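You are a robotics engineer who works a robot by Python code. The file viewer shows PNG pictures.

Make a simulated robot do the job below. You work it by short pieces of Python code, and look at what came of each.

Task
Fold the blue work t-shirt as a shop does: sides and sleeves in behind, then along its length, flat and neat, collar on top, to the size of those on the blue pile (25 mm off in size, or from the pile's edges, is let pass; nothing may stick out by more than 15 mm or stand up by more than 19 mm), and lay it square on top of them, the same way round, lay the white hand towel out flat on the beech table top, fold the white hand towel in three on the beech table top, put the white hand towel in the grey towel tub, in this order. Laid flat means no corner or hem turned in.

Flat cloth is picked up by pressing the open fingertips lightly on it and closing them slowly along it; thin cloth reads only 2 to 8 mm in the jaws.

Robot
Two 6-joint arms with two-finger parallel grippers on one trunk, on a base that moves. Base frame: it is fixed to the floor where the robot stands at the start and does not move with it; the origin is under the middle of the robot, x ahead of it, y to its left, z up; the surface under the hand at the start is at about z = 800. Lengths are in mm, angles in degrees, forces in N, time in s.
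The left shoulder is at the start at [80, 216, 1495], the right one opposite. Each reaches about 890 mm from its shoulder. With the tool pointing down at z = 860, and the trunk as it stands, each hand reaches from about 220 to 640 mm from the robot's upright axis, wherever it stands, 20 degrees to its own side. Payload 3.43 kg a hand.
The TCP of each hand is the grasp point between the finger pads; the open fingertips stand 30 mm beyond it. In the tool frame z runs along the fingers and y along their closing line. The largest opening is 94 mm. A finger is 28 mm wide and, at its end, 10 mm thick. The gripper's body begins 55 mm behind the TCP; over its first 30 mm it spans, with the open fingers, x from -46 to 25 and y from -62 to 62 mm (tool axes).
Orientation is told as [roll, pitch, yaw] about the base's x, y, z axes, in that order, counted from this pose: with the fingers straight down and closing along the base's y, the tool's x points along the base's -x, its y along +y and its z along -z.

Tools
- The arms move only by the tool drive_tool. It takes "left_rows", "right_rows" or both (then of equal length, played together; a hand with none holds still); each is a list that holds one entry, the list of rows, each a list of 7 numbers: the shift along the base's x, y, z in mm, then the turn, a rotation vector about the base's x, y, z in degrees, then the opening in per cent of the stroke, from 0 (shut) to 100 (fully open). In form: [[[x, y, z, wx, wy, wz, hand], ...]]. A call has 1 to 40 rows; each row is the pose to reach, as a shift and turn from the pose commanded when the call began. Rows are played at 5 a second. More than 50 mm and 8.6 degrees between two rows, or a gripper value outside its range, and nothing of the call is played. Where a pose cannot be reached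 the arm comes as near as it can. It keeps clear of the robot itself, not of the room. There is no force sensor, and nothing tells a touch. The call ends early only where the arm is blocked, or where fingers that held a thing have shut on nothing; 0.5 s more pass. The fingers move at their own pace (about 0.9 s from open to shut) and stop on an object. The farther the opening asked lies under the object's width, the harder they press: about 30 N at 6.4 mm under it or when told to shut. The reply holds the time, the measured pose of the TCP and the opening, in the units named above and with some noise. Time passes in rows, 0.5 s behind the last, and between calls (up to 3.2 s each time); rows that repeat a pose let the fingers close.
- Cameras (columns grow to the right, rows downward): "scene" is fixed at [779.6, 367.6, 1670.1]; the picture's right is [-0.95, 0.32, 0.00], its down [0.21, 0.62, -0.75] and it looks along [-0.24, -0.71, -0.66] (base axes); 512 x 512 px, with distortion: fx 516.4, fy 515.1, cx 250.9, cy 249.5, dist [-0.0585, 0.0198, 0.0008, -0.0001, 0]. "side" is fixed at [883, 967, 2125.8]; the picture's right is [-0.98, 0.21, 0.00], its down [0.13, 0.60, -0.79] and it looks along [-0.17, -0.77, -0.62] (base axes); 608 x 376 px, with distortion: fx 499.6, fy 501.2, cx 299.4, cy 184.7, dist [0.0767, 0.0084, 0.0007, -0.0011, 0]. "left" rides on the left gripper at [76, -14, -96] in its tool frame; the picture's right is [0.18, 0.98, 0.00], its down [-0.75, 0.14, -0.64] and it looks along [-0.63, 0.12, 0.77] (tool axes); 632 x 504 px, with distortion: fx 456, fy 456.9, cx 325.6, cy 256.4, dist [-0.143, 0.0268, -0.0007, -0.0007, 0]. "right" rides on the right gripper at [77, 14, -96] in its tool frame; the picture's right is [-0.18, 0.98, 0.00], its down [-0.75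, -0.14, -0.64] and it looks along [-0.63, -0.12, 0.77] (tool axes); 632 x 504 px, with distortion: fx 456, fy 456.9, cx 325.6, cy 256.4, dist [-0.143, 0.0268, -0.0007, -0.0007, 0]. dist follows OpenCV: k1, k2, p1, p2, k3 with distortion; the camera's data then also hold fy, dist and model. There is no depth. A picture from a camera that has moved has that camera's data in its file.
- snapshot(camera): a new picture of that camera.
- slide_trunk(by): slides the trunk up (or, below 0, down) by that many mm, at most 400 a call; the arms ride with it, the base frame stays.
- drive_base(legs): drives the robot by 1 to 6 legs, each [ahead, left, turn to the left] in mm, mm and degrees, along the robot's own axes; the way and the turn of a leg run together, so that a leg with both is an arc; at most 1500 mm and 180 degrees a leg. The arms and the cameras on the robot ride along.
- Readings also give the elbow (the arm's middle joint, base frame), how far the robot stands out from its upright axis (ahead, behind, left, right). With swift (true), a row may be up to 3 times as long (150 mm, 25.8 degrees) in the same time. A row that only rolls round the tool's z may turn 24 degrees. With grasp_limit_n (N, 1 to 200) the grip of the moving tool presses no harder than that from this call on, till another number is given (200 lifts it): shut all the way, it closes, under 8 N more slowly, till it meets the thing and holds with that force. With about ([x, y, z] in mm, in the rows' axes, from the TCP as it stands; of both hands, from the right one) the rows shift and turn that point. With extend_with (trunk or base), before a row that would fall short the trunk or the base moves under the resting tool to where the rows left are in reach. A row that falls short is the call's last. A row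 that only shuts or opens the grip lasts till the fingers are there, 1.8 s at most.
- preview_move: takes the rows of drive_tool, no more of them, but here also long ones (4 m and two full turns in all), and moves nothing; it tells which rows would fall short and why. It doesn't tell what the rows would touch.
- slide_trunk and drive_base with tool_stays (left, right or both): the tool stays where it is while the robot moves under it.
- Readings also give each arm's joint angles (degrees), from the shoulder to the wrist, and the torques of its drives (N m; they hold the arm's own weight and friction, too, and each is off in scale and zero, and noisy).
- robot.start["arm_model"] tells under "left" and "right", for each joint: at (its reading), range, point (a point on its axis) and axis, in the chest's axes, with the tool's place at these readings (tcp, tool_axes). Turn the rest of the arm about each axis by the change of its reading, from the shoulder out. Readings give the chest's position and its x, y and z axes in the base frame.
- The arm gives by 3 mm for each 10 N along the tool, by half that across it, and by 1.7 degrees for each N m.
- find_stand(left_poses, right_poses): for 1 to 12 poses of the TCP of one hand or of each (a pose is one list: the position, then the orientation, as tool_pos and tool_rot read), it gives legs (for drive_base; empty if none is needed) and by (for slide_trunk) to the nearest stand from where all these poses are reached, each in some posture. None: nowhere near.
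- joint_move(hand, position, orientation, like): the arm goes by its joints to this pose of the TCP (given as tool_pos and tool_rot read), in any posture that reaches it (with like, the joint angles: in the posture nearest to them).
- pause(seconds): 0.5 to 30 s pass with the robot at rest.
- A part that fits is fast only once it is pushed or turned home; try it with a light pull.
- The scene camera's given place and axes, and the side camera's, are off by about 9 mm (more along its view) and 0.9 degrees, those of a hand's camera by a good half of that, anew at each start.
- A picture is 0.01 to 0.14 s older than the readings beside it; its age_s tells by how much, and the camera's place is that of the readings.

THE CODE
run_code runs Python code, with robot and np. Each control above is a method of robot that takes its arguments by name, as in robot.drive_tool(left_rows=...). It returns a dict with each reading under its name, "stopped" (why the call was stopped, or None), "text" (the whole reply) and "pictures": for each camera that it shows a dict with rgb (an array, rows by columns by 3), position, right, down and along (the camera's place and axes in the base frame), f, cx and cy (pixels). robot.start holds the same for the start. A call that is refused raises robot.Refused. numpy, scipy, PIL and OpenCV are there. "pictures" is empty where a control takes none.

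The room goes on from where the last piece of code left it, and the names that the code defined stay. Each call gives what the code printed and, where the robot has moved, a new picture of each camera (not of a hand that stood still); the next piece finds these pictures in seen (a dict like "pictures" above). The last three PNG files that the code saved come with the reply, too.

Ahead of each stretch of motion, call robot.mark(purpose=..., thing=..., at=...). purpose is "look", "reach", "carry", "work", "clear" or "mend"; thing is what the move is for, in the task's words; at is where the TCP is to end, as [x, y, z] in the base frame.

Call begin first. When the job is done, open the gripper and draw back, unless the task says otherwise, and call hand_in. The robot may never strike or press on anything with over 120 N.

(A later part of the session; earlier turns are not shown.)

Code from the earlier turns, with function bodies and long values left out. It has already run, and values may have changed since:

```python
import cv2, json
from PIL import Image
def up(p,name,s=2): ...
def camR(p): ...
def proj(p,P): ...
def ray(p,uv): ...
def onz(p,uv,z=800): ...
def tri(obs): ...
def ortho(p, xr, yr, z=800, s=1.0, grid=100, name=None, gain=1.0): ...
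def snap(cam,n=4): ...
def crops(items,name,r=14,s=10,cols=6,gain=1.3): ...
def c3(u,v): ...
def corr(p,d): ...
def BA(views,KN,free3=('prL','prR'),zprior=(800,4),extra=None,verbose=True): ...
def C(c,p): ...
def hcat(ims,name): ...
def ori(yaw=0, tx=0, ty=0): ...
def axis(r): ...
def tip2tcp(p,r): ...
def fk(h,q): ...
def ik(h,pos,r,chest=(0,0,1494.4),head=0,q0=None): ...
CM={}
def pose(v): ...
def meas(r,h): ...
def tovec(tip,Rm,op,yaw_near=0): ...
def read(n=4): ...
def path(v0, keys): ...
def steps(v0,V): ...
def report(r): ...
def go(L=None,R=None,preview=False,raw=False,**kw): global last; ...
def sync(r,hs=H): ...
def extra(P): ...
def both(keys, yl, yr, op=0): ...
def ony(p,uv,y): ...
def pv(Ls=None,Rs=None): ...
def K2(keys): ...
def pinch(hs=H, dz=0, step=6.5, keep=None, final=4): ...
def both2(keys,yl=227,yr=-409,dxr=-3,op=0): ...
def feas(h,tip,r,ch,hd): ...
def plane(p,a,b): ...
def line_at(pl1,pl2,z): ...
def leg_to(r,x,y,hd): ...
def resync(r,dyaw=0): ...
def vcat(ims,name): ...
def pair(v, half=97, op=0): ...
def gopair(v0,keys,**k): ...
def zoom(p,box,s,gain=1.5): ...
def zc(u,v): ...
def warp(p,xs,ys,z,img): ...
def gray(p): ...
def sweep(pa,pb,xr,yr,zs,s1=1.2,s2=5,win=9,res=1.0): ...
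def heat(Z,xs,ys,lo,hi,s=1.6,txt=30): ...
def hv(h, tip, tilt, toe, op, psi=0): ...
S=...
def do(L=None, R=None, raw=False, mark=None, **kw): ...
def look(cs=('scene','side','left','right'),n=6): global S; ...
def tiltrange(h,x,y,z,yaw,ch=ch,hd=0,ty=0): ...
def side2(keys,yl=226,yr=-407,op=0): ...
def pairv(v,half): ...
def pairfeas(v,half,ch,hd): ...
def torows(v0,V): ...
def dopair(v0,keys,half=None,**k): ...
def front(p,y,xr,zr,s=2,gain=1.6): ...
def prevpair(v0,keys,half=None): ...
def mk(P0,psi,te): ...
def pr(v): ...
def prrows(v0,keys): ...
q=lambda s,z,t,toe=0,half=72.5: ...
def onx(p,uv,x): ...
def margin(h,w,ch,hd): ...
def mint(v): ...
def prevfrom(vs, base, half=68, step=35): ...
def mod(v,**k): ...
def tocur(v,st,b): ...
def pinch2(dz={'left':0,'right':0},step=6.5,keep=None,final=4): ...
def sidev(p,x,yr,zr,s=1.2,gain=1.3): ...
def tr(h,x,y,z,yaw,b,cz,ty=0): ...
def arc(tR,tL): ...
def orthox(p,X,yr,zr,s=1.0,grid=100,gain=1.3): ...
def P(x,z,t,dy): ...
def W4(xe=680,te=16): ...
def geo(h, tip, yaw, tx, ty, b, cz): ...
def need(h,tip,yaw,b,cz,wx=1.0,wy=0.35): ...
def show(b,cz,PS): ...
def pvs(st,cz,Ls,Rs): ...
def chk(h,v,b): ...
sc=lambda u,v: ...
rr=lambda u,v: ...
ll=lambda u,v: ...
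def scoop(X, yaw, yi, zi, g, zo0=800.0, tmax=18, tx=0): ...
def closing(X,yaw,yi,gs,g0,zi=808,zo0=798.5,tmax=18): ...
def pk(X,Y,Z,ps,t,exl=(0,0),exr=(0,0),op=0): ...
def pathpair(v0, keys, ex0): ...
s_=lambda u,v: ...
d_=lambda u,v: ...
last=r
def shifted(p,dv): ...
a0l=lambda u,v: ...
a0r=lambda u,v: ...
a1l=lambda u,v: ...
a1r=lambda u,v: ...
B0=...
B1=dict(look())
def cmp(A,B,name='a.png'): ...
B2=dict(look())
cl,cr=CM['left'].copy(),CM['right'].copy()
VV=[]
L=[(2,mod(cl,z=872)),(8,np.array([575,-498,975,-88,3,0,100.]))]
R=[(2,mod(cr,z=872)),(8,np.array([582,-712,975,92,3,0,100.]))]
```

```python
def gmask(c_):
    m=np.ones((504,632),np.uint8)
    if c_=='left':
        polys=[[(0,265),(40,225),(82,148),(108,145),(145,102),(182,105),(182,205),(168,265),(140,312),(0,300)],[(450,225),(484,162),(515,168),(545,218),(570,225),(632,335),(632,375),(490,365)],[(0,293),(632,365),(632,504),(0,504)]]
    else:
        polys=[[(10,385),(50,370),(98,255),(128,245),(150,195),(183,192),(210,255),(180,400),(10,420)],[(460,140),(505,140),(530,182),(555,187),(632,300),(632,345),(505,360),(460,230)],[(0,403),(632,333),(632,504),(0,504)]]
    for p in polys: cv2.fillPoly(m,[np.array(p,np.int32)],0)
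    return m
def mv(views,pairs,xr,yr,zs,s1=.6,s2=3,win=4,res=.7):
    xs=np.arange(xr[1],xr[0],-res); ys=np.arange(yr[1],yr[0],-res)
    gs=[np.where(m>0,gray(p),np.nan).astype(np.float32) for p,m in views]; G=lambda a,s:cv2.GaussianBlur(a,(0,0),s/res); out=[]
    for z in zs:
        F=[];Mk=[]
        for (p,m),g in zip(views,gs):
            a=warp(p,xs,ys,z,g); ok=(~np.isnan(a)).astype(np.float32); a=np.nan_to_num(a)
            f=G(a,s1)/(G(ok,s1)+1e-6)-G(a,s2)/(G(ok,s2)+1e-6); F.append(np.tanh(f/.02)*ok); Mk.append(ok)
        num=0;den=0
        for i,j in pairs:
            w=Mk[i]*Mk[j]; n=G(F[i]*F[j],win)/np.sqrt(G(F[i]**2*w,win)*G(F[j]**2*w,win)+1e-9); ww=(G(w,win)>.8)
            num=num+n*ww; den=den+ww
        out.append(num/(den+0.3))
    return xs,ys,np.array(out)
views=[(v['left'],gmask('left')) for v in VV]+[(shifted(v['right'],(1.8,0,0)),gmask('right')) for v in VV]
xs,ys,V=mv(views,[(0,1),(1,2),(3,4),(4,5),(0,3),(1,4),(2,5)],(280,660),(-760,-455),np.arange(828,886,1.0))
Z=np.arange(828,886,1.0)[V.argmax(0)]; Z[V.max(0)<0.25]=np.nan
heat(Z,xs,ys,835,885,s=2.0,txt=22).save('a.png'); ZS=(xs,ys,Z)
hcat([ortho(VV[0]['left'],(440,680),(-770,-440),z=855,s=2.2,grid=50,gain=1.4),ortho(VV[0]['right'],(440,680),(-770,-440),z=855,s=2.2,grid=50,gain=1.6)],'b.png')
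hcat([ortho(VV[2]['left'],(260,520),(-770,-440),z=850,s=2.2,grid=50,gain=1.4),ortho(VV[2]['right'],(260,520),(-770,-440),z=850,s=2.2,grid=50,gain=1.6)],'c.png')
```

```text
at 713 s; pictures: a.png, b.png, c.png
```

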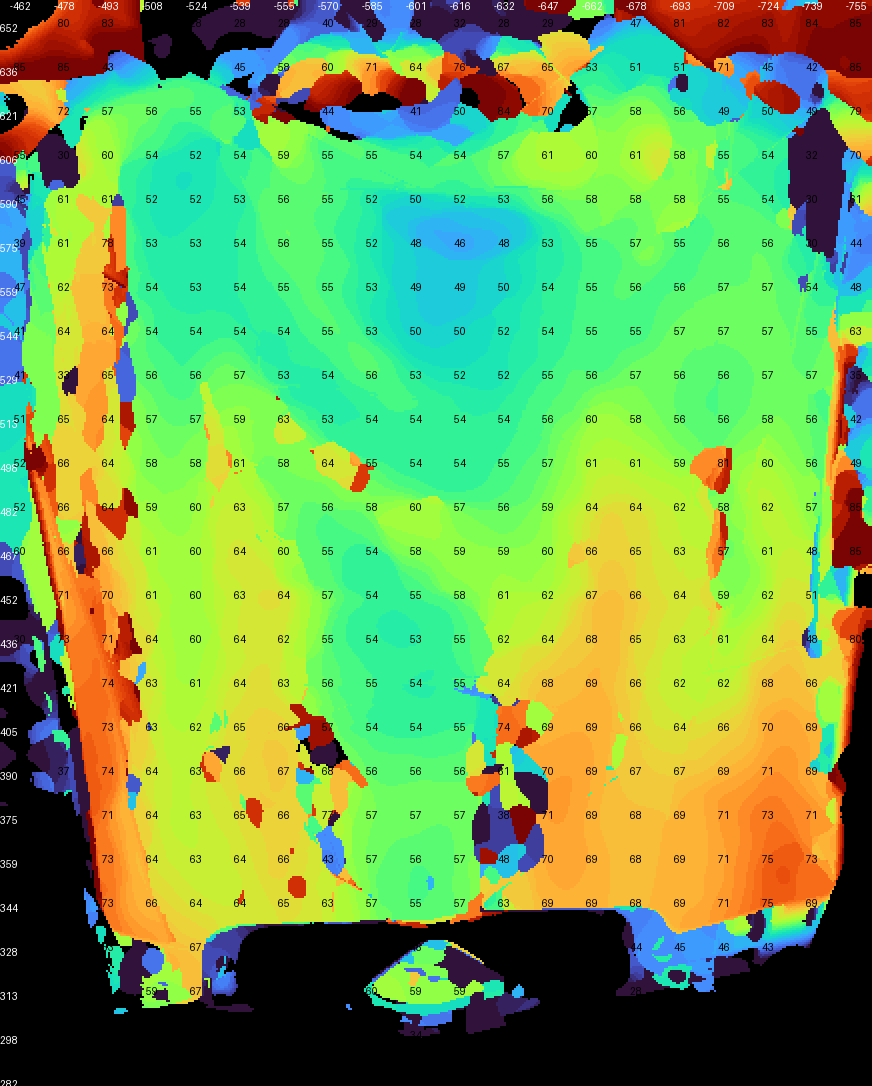

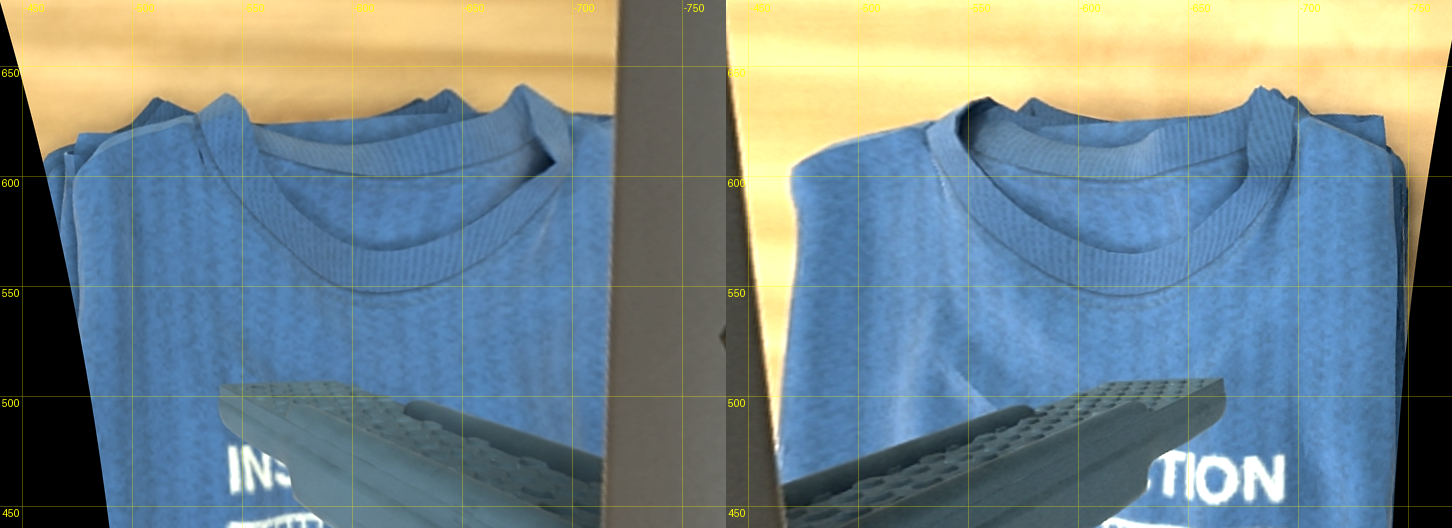

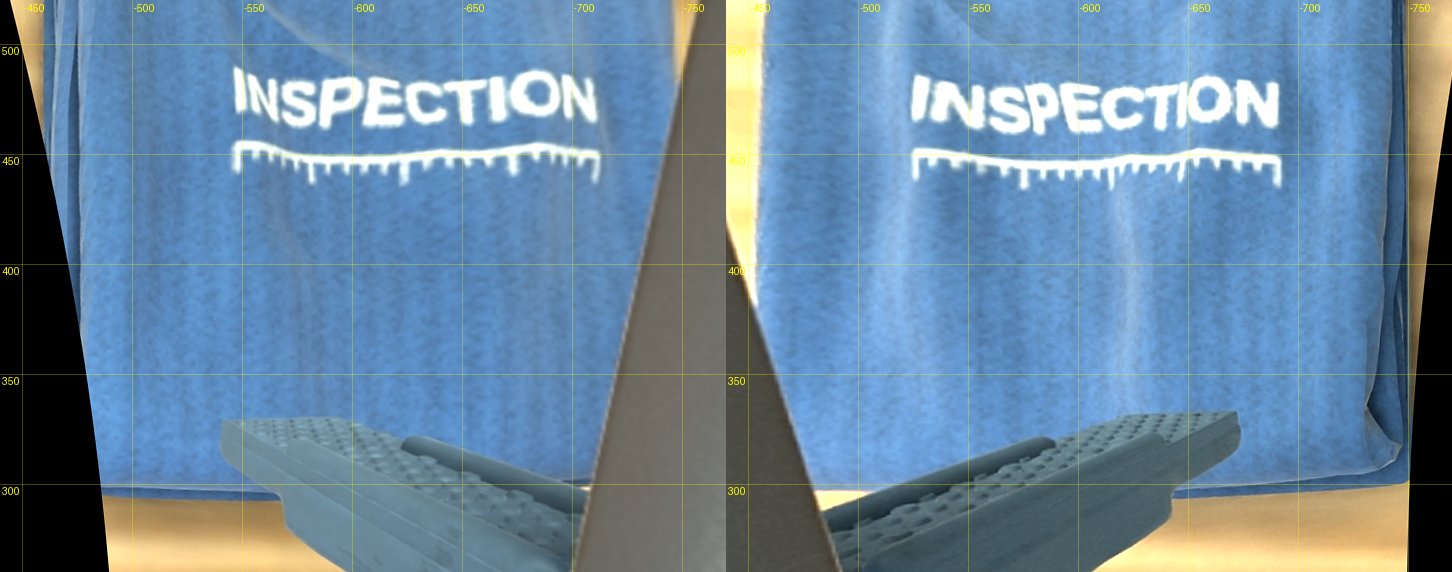

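```python
print('median/98%',np.nanmedian(ZS[2][(ZS[0]<610)&(ZS[0]>340)][:,(ZS[1]<-480)&(ZS[1]>-738)]))
L=[(4,np.array([372,-487,920,-88,2,0,100.]))]; R=[(4,np.array([380,-728,920,92,2,0,100.]))]
r=do(L,R,mark=('work','blue work t-shirt (pat the side folds flat)',[380,-728,880]))
if r is not None:
    W0=dict(look(('left','right')))
    def nosemap(A,B,name):
        ims=[]
        for c_,yr in (('left',(-600,-460)),('right',(-760,-620))):
            zz=np.arange(828,892,1.0)
            xs,ys,V=mv([(A[c_],gmask(c_)),(B[c_],gmask(c_))],[(0,1)],(285,500),yr,zz,win=4.5,res=.6)
            Z=zz[V.argmax(0)]; Z[V.max(0)<0.3]=np.nan; ims.append(heat(Z,xs,ys,835,885,s=2.6,txt=18))
        hcat(ims,name)
    nosemap(VV[2],W0,'a.png')
```

```text
median/98% 858.0
rows 4 {'left': array([19.3,  3.4]), 'right': array([19.3,  3.4])}
every row is in reach
t 714.1 stopped None chest [-8.4, -624.6, 1458.5] base [-8.4, -620.0, 1.7]
left is [ 371.3 -487.3  920.2  -88.1    2.     0.4   93.8] err [-0.7 -0.3  0.2 -0.1 -0.   0.4] 
   q [-17.2, -6.5, 0.0, 114.1, -0.9, -105.8, -73.0] tq [-1.83, 8.99, 1.18, 7.08, -0.08, 0.04, 0.1]
right is [ 379.1 -728.1  919.8   92.1    2.1   -0.    94. ] err [-0.9 -0.1 -0.2  0.1  0.1 -0. ] 
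   q [-18.7, -6.1, 0.0, 113.7, -0.7, -105.6, -71.7] tq [-1.08, 8.7, 0.4, 5.98, -0.14, 0.05, -0.04]
at 714 s; pictures: scene, right, left, side, a.png
```

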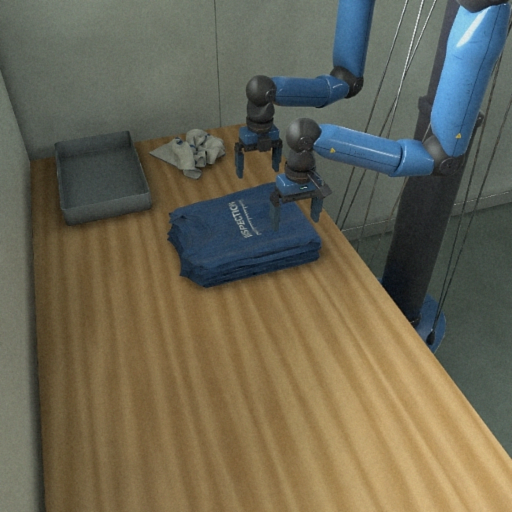

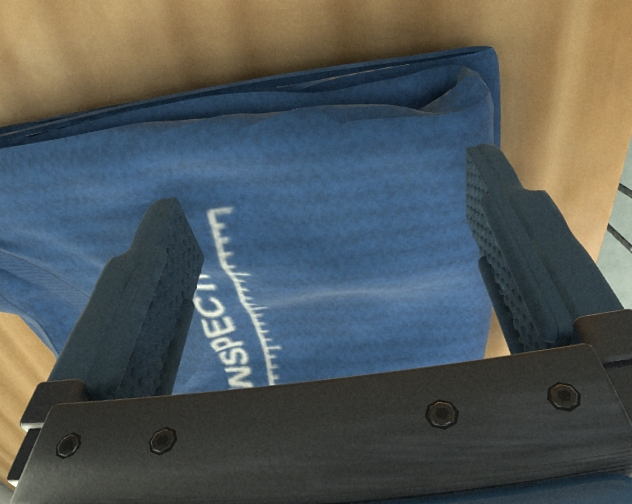

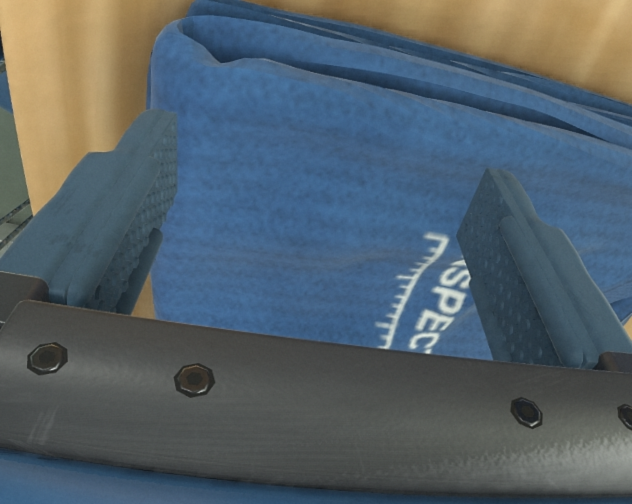

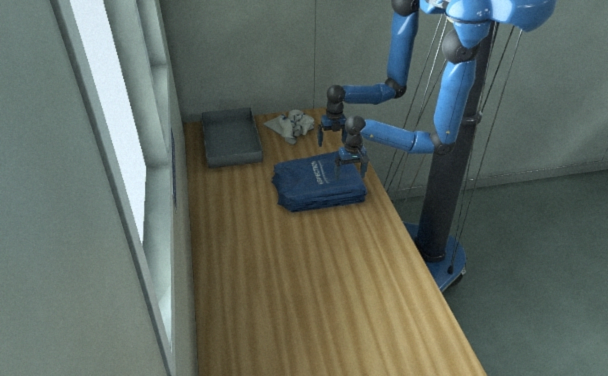

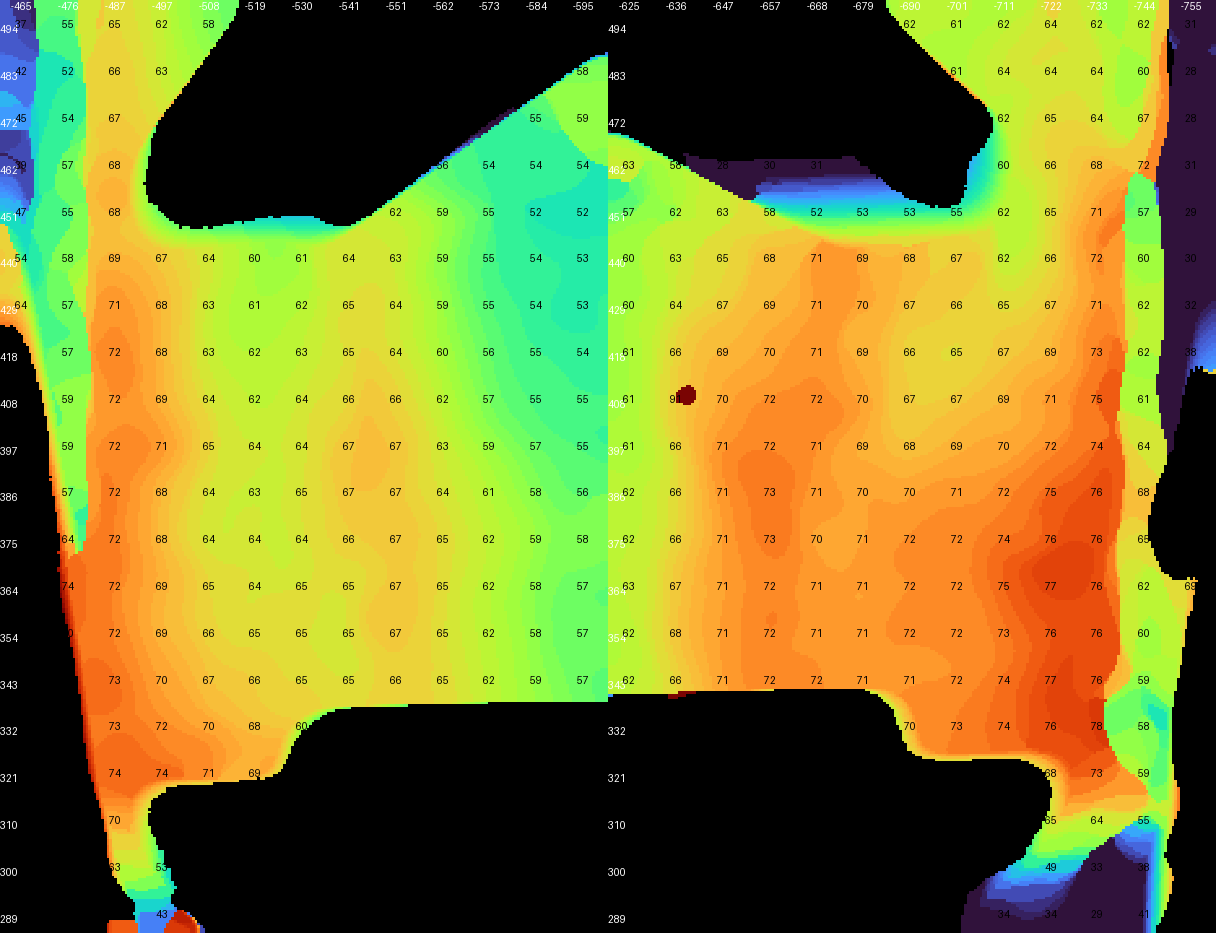

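```python
cl,cr=CM['left'].copy(),CM['right'].copy()
pl=np.array([362,-492,850,-88,0,0,58.]); pr=np.array([364,-726,851,92,0,0,50.])
r=do([(4,mod(pl,z=868)),(7,pl),(9,pl)],[(4,mod(pr,z=870)),(7,pr),(9,pr)])
if r is not None:
    PR=dict(look(('left','right')))
    r=do([(3,mod(pl,z=880)),(7,cl)],[(3,mod(pr,z=882)),(7,cr)])
    W1=dict(look(('left','right')))
    hcat([Image.fromarray(PR['left']['rgb'].astype(np.uint8)),Image.fromarray(PR['right']['rgb'].astype(np.uint8))],'a.png')
    hcat([ortho(A[c_],(285,500),yr,z=868,s=2.6,grid=20,gain=1.6) for c_,yr in (('left',(-600,-460)),('right',(-760,-620))) for A in (W0,W1)],'b.png')
```

```text
rows 9 {'left': array([17.7,  0.7]), 'right': array([17.5,  0.7])}
every row is in reach
t 716.0 stopped None chest [-8.8, -624.6, 1458.5] base [-8.5, -620.0, 1.7]
left is [ 361.6 -492.7  851.8  -88.2   -0.1    0.3   58. ] err [-0.4 -0.7  1.8 -0.2 -0.1  0.3] 
   q [-18.2, -7.3, 0.0, 102.6, -0.2, -95.5, -71.9] tq [-1.67, 8.36, 1.08, 5.69, 0.03, -0.09, 0.1]
right is [ 363.  -726.4  852.2   92.     0.3    0.2   49.6] err [-1.  -0.4  1.2 -0.   0.3  0.2] 
   q [-19.4, -8.2, 0.0, 103.6, 0.1, -95.0, -70.8] tq [-0.36, 6.87, 0.37, 5.01, -0.06, -0.09, -0.1]
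rows 7 {'left': array([13.6,  0.7]), 'right': array([13.5,  0.7])}
every row is in reach
t 718.6 stopped None chest [-8.3, -624.6, 1458.4] base [-8.4, -620.0, 1.7]
left is [ 372.6 -487.8  920.5  -88.2    2.1   -0.    93.8] err [ 0.6 -0.8  0.5 -0.2  0.1 -0. ] 
   q [-17.0, -6.4, 0.0, 114.1, -0.6, -105.7, -73.2] tq [-1.3, 9.06, 1.05, 7.02, 0.03, 0.04, 0.05]
right is [ 379.3 -728.1  920.2   92.1    2.    -0.1   94. ] err [-0.7 -0.1  0.2  0.1  0.  -0.1] 
   q [-18.8, -6.1, 0.0, 113.7, -0.9, -105.8, -71.7] tq [-0.47, 8.89, 0.19, 5.56, 0.02, 0.0, -0.11]
at 719 s; pictures: scene, side, a.png, b.png
```

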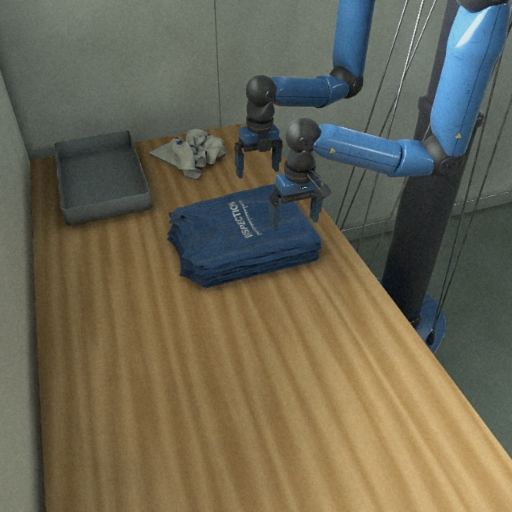

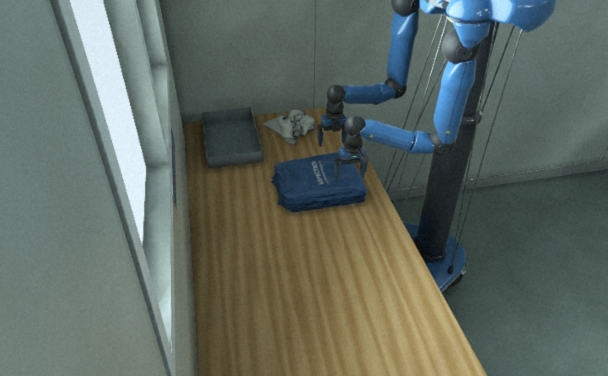

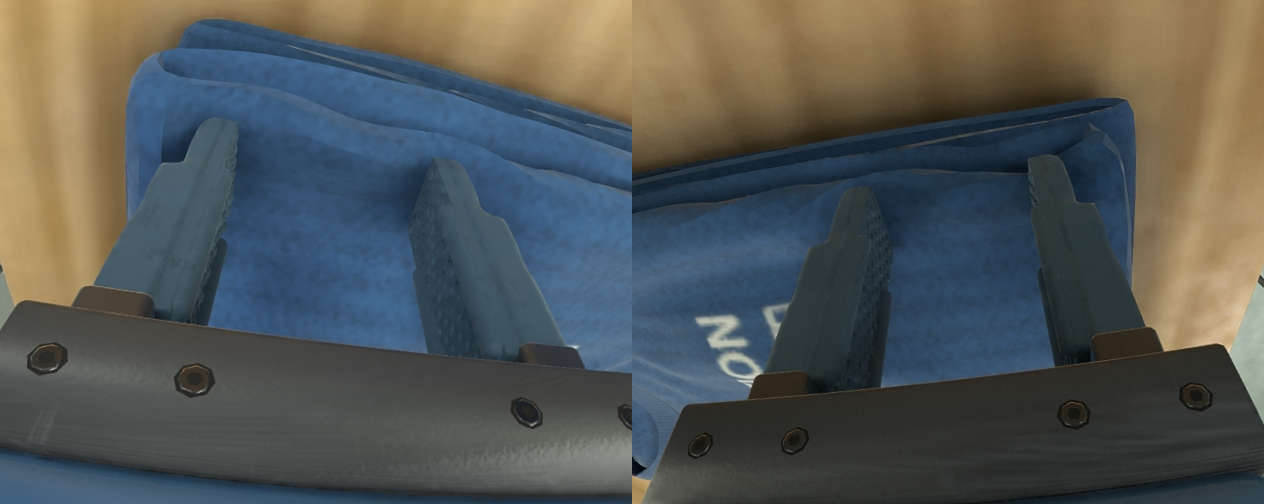

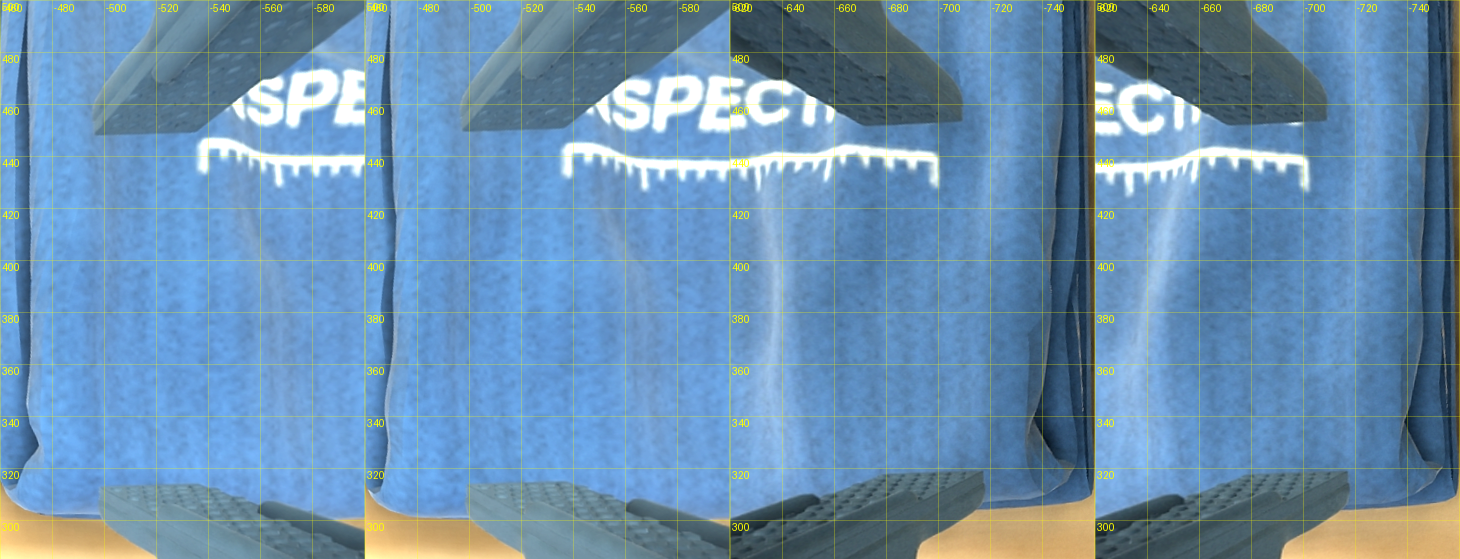

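```python
r=do([(4,np.array([380,-500,975,-88,12,0,100.]))],[(4,np.array([387,-715,975,92,12,0,100.]))],mark=('clear','blue work t-shirt',[381,-715,1004]))
W2=dict(look())
nosemap(W2,W1,'a.png')
hcat([zoom(S['scene'],(160,170,330,295),8,1.9)],'c.png')
```

```text
rows 4 {'left': array([19.3,  3.4]), 'right': array([19.3,  3.4])}
every row is in reach
t 719.8 stopped None chest [-8.3, -624.7, 1458.4] base [-8.5, -620.0, 1.7]
left is [ 380.  -500.4  975.8  -88.2   12.1    0.3   93.8] err [-0.  -0.4  0.8 -0.2  0.1  0.3] 
   q [-21.5, -8.5, 0.0, 125.5, -4.4, -105.7, -70.2] tq [-1.23, 9.15, 1.15, 6.4, 0.03, 0.1, 0.07]
right is [ 386.3 -715.2  975.8   92.1   11.9   -0.2   94. ] err [-0.7 -0.2  0.8  0.1 -0.1 -0.2] 
   q [-23.5, -7.9, 0.0, 124.9, -5.4, -106.2, -68.7] tq [-0.45, 8.85, 0.14, 5.12, -0.03, 0.1, -0.13]
at 720 s; pictures: scene, right, left, side, a.png, c.png
```

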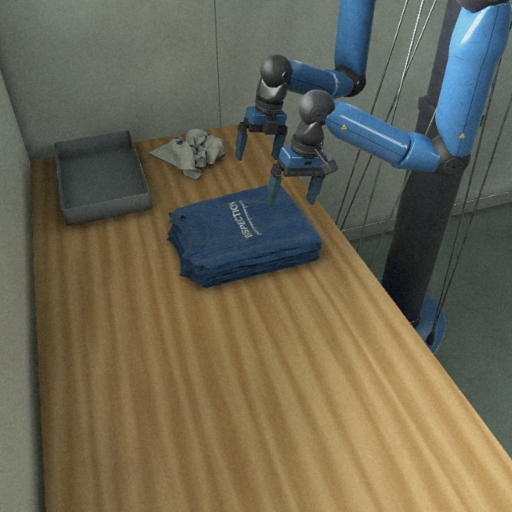

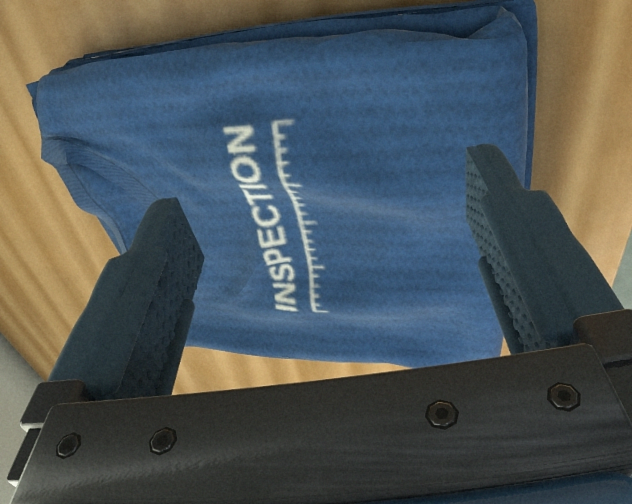

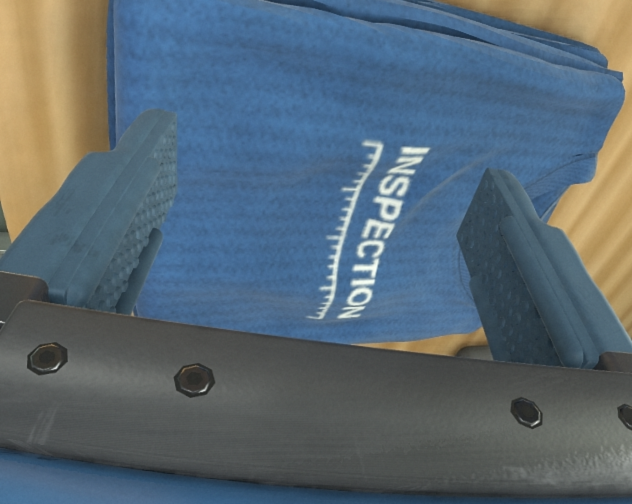

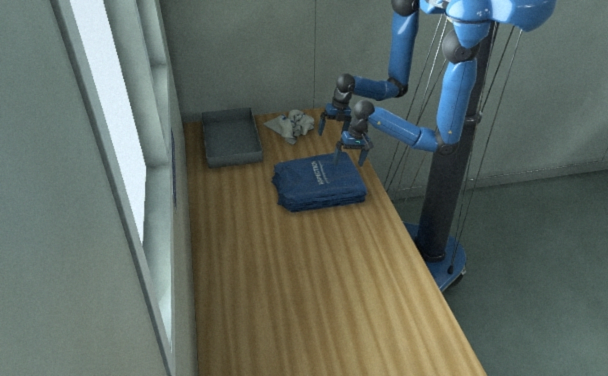

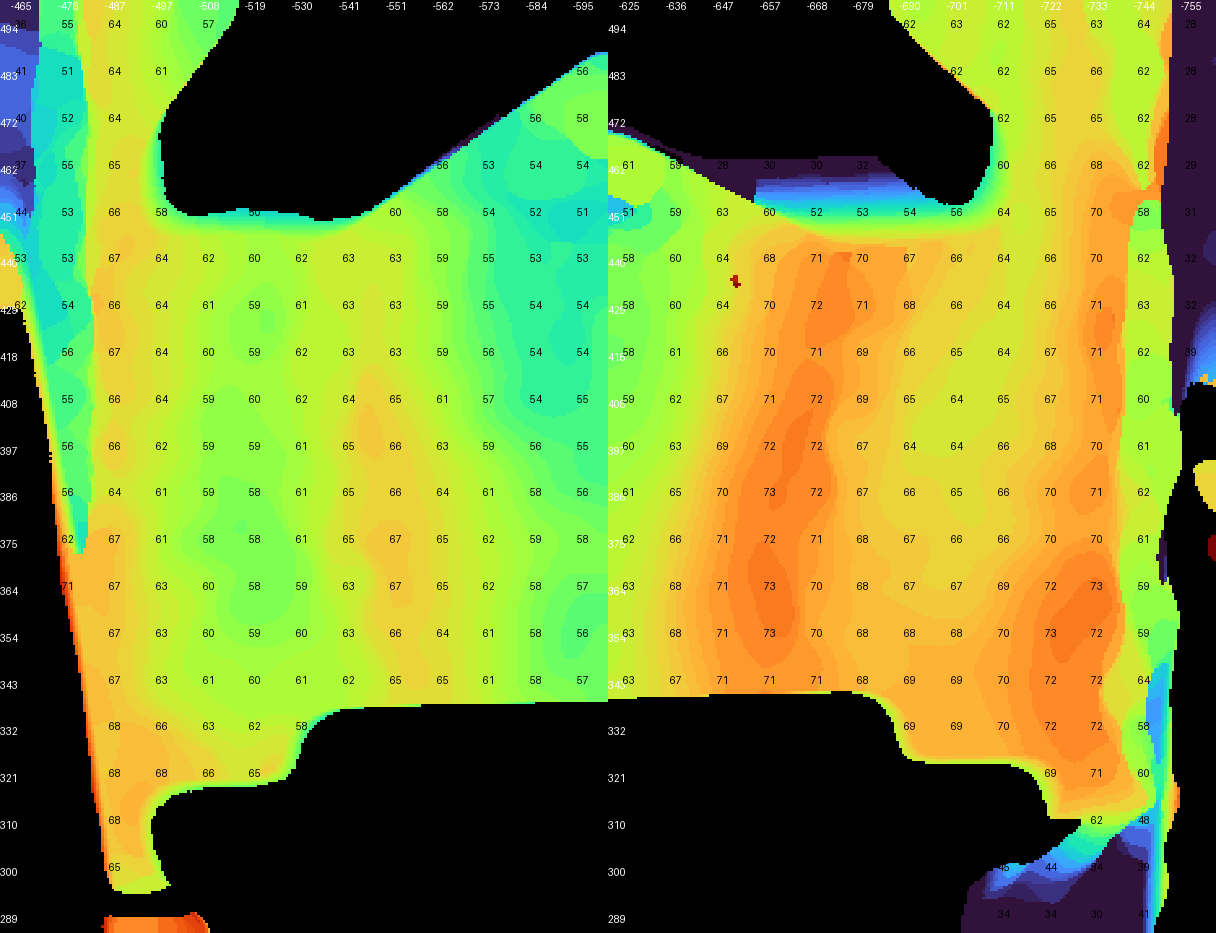

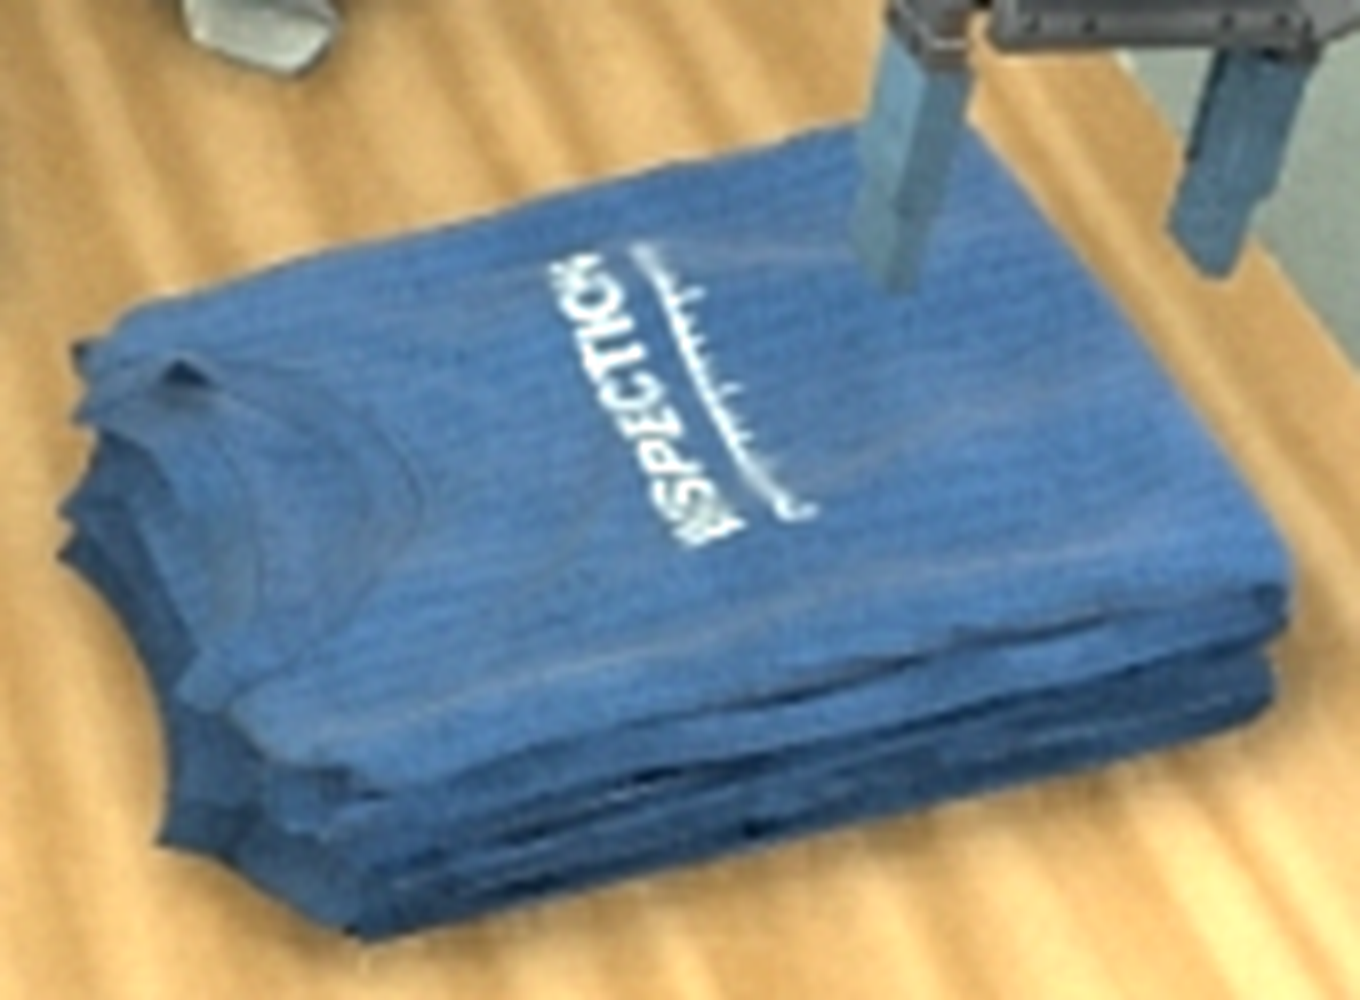

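```python
cr=CM['right'].copy()
p1=np.array([386,-662,851.5,92,0,0,64.]); p2=np.array([400,-728,851,92,0,0,78.])
R=[(5,mod(p1,z=880)),(8,p1),(10,p1),(13,mod(p1,z=888,dy=-15,op=70)),(16,mod(p2,z=882)),(19,p2),(21,p2),(24,mod(p2,z=882)),(27,np.array([380,-728,920,92,2,0,100.]))]
r=do(None,R,mark=('work','blue work t-shirt (pat the side folds flat)',[400,-728,881]))
if r is not None:
    W3=dict(look(('left','right')))
    r=do(None,[(4,cr)],mark=('clear','blue work t-shirt',[381,-715,1004]))
    W4_=dict(look())
    zz=np.arange(828,892,1.0)
    xs,ys,V=mv([(W3['right'],gmask('right')),(W4_['right'],gmask('right'))],[(0,1)],(285,500),(-760,-580),zz,win=4.5,res=.6)
    Z=zz[V.argmax(0)]; Z[V.max(0)<0.3]=np.nan; heat(Z,xs,ys,835,885,s=2.6,txt=18).save('a.png')
```

```text
rows 27 {'right': array([29.5,  3.6])}
every row is in reach
t 725.7 stopped None chest [-8.2, -624.7, 1458.4] base [-8.5, -620.0, 1.7]
left is [ 380.3 -500.3  975.3  -88.2   12.     0.3   93.8] err [ 0.3 -0.3  0.3 -0.2 -0.   0.3] 
   q [-21.4, -8.5, 0.0, 125.4, -4.4, -105.7, -70.3] tq [-1.84, 8.65, 1.15, 6.67, -0.07, 0.14, 0.12]
right is [ 379.  -728.   919.8   92.     2.1    0.2   94. ] err [-1.  -0.  -0.2 -0.   0.1  0.2] 
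   q [-18.6, -6.3, 0.0, 113.8, -0.6, -105.5, -71.7] tq [-0.37, 9.5, 0.26, 5.22, 0.06, -0.09, -0.12]
rows 4 {'right': array([19.3,  3.4])}
every row is in reach
t 727.1 stopped None chest [-8.2, -624.6, 1458.4] base [-8.4, -620.0, 1.7]
left is [ 380.3 -500.3  975.3  -88.2   12.     0.3   93.8] err [ 0.3 -0.3  0.3 -0.2 -0.   0.3] 
   q [-21.4, -8.5, 0.0, 125.4, -4.4, -105.7, -70.3] tq [-1.69, 8.67, 1.07, 6.66, -0.04, 0.14, 0.11]
right is [ 386.3 -715.6  975.5   92.    12.     0.    94. ] err [-0.7 -0.6  0.5  0.   0.   0. ] 
   q [-23.3, -8.0, 0.0, 125.0, -5.2, -106.0, -68.7] tq [-0.2, 8.85, 0.42, 5.41, -0.04, 0.21, -0.13]
at 727 s; pictures: scene, side, a.png
```

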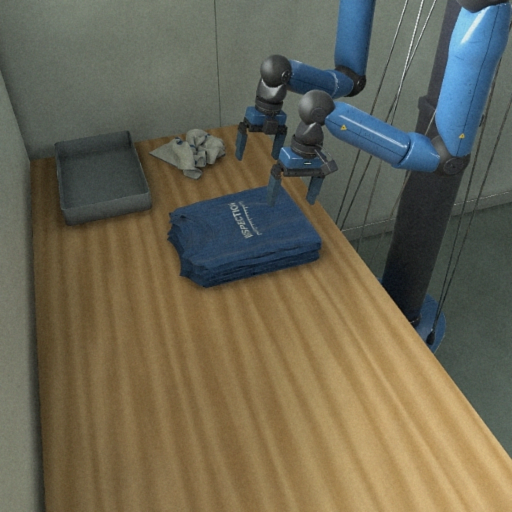

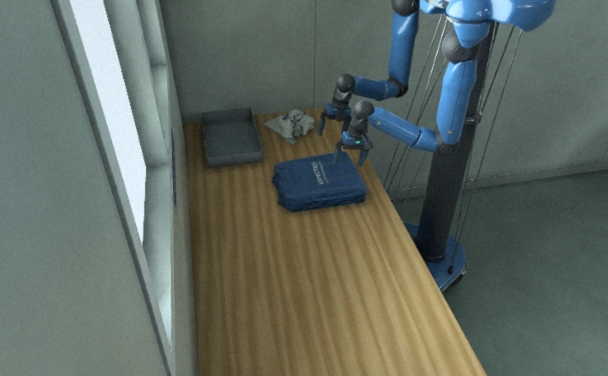

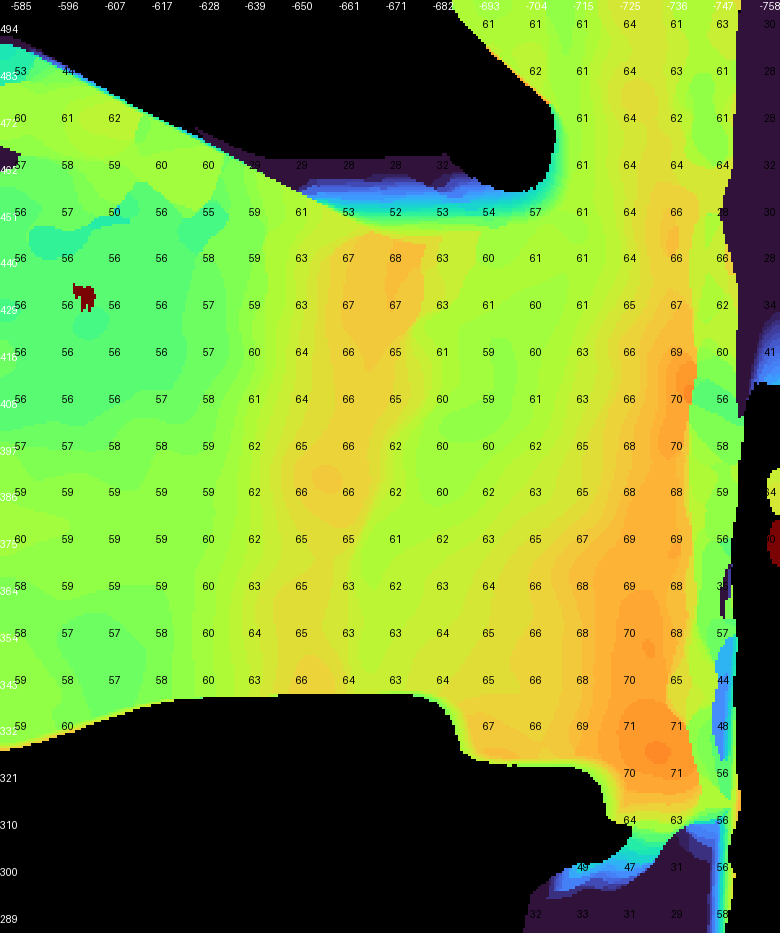

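```python
look(('scene','side'),n=12)
hcat([zoom(S['scene'],(140,115,240,190),12,1.5)],'a.png')
hcat([zoom(S['side'],(255,100,325,150),12,1.4)],'b.png')
hcat([ortho(S['scene'],(200,1000),(-1300,-700),z=802,s=1.2,gain=1.3)],'c.png')
```

```text
at 727 s; pictures: a.png, b.png, c.png
```

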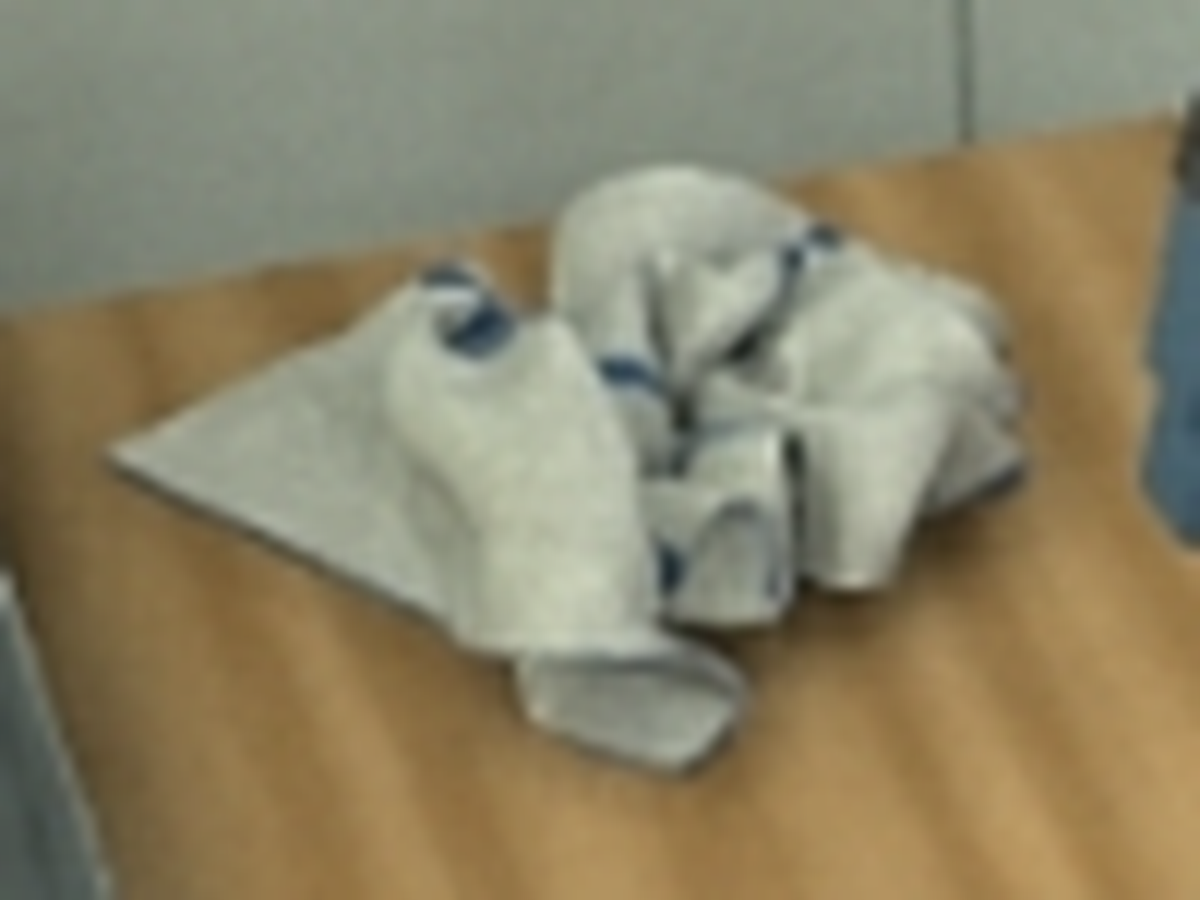

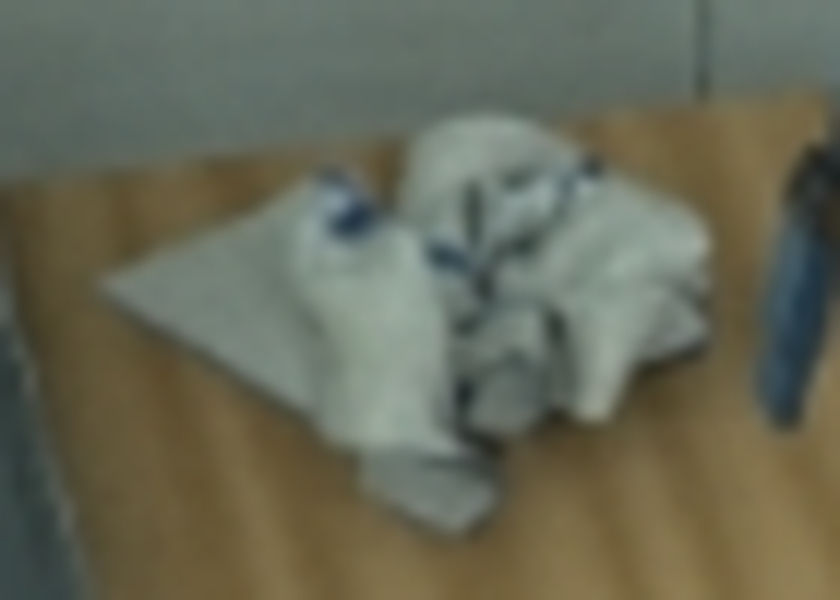

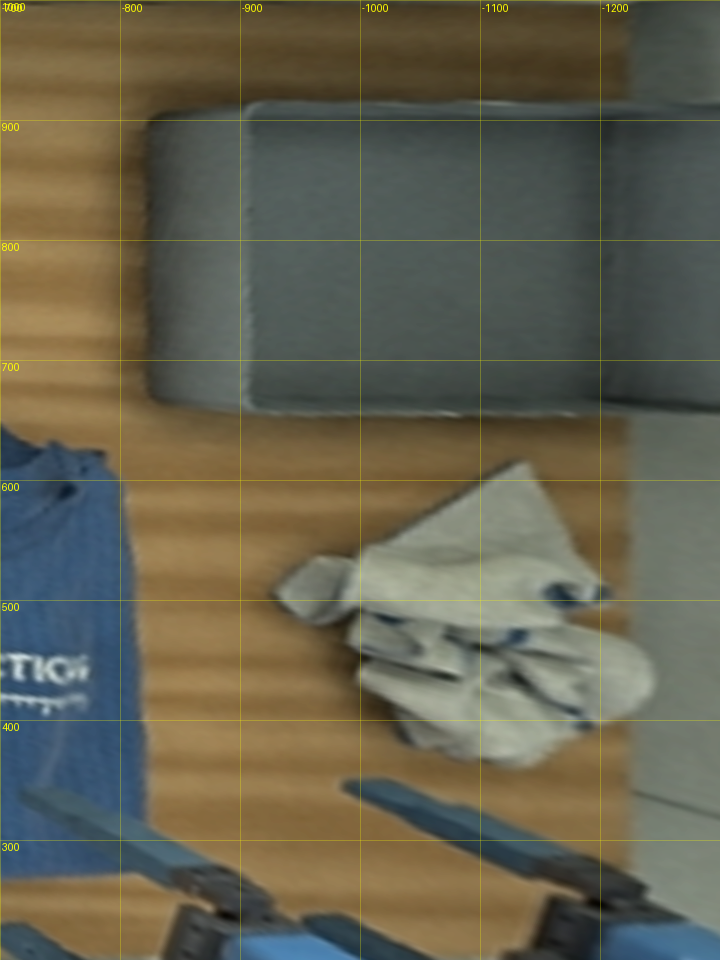

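```python
robot.mark(purpose='reach',thing='white hand towel (two corners)',at=[590,-1127,832])
h0=last['robot x, y, heading'][2]
lg=leg_to(last,-10,-800,0); print(lg)
r=robot.drive_base(legs=[lg]); print(r['stopped']); last=r; resync(r,r['robot x, y, heading'][2]-h0); print(r['stands out'],r['right_elbow'])
L=[(22,np.array([478,-790,985,-80,5,0,60.]))]
R=[(22,np.array([505,-985,1000,-68,5,0,60.]))]
R=[(2,mod(CM['right'],dyaw=-9,dx=3)),(20,mod(R[0][1],dyaw=9,dx=-3,dy=2)),(22,R[0][1])]
r=do(L,R)
if r is not None:
    T0=dict(look())
```

```text
[-4.270236374583295, -179.9630581632695, -1.7]
None
{'left': array([ 383.1, -694. ,  975.6,  -90. ,   12. ,    0. ,  100. ]), 'right': array([ 382.3, -909.3,  975.2,   90.2,   11.9,   -0.3,  100. ])}
[450.0, 400.0, 370.0, 350.0] [57.9, -1026.0, 1095.0]
steps too long right 10.9 9.0
at 729 s; pictures: scene, right, left, side
```

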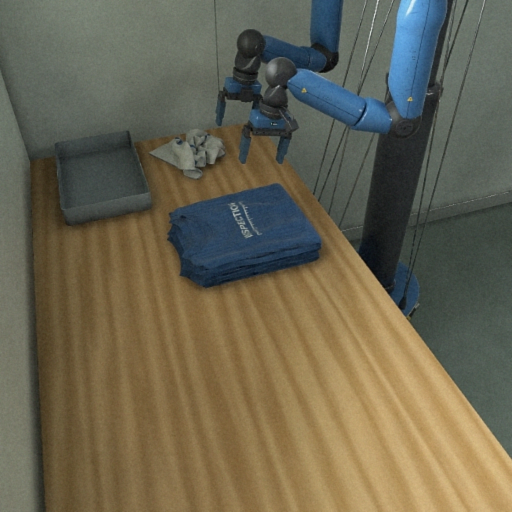

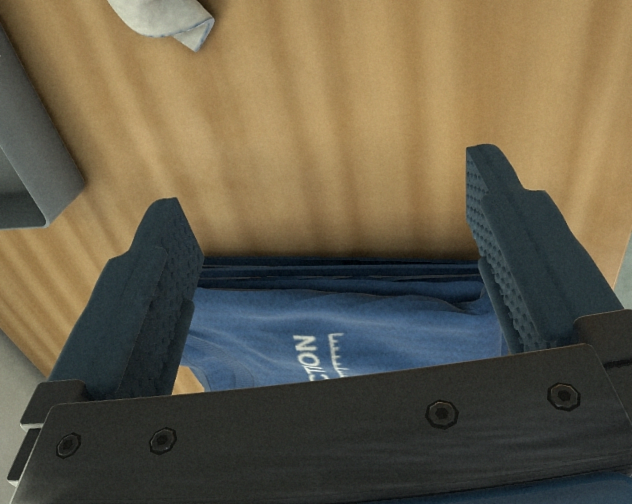

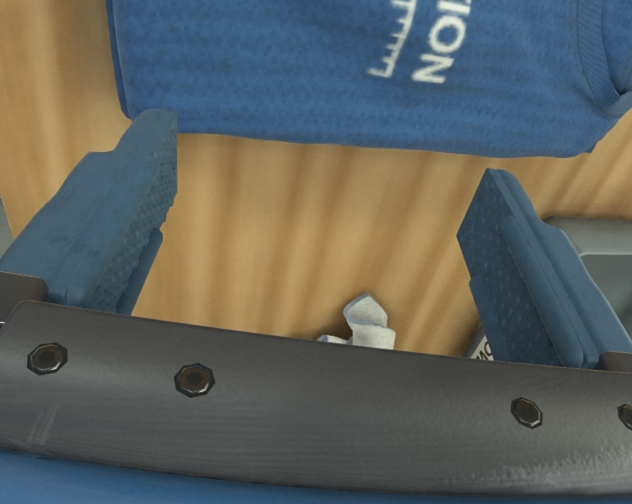

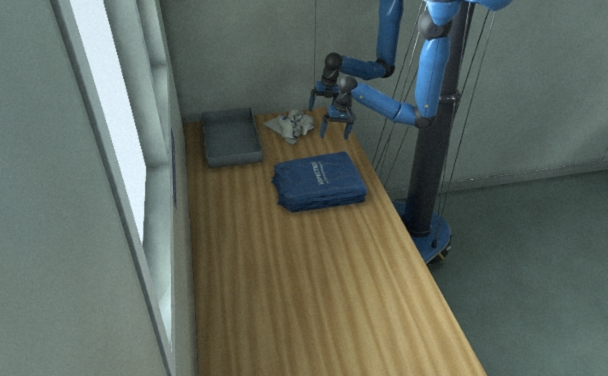

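```python
def lin(v0,v1,n,ease=2):
    w=np.ones(n); 
    for i in range(ease): w[i]=w[-1-i]=(i+1)/(ease+1)
    s=np.cumsum(w)/w.sum(); return [np.array(v0,float)+(np.array(v1,float)-np.array(v0,float))*a for a in s]
Ls=lin(CM['left'],[478,-800,985,-80,5,0,100],22); Rs=lin(CM['right'],[505,-990,1000,-68,6,0,100],22)
r=do(Ls,Rs,raw=True)
if r is not None:
    T0=dict(look())
    hcat([ortho(T0['left'],(340,680),(-1240,-880),z=810,s=2.2,grid=50,gain=1.1),ortho(T0['right'],(340,680),(-1240,-880),z=810,s=2.2,grid=50,gain=1.2)],'a.png')
```

```text
rows 22 {'left': array([7.3, 0.6]), 'right': array([7.6, 7.9])}
every row is in reach
t 734.0 stopped None chest [-8.9, -804.7, 1458.4] base [-8.7, -803.9, -0.0]
left is [ 477.7 -798.6  984.9  -80.1    5.    -0.1   93.8] err [-0.3  1.4 -0.1 -0.1 -0.  -0.1] 
   q [-28.5, 16.0, 0.0, 98.7, -2.4, -110.2, -52.6] tq [-1.46, 17.21, 1.21, 6.34, 0.02, 0.1, 0.07]
right is [ 505.2 -988.8  999.9  -68.1    5.8    0.2   94. ] err [ 0.2  1.2 -0.1 -0.1 -0.2  0.2] 
   q [-4.2, 12.7, 0.0, 106.2, -0.2, -113.1, 72.3] tq [-0.5, 16.11, 0.04, 5.34, 0.1, 0.04, -0.13]
at 734 s; pictures: scene, right, left, side, a.png
```

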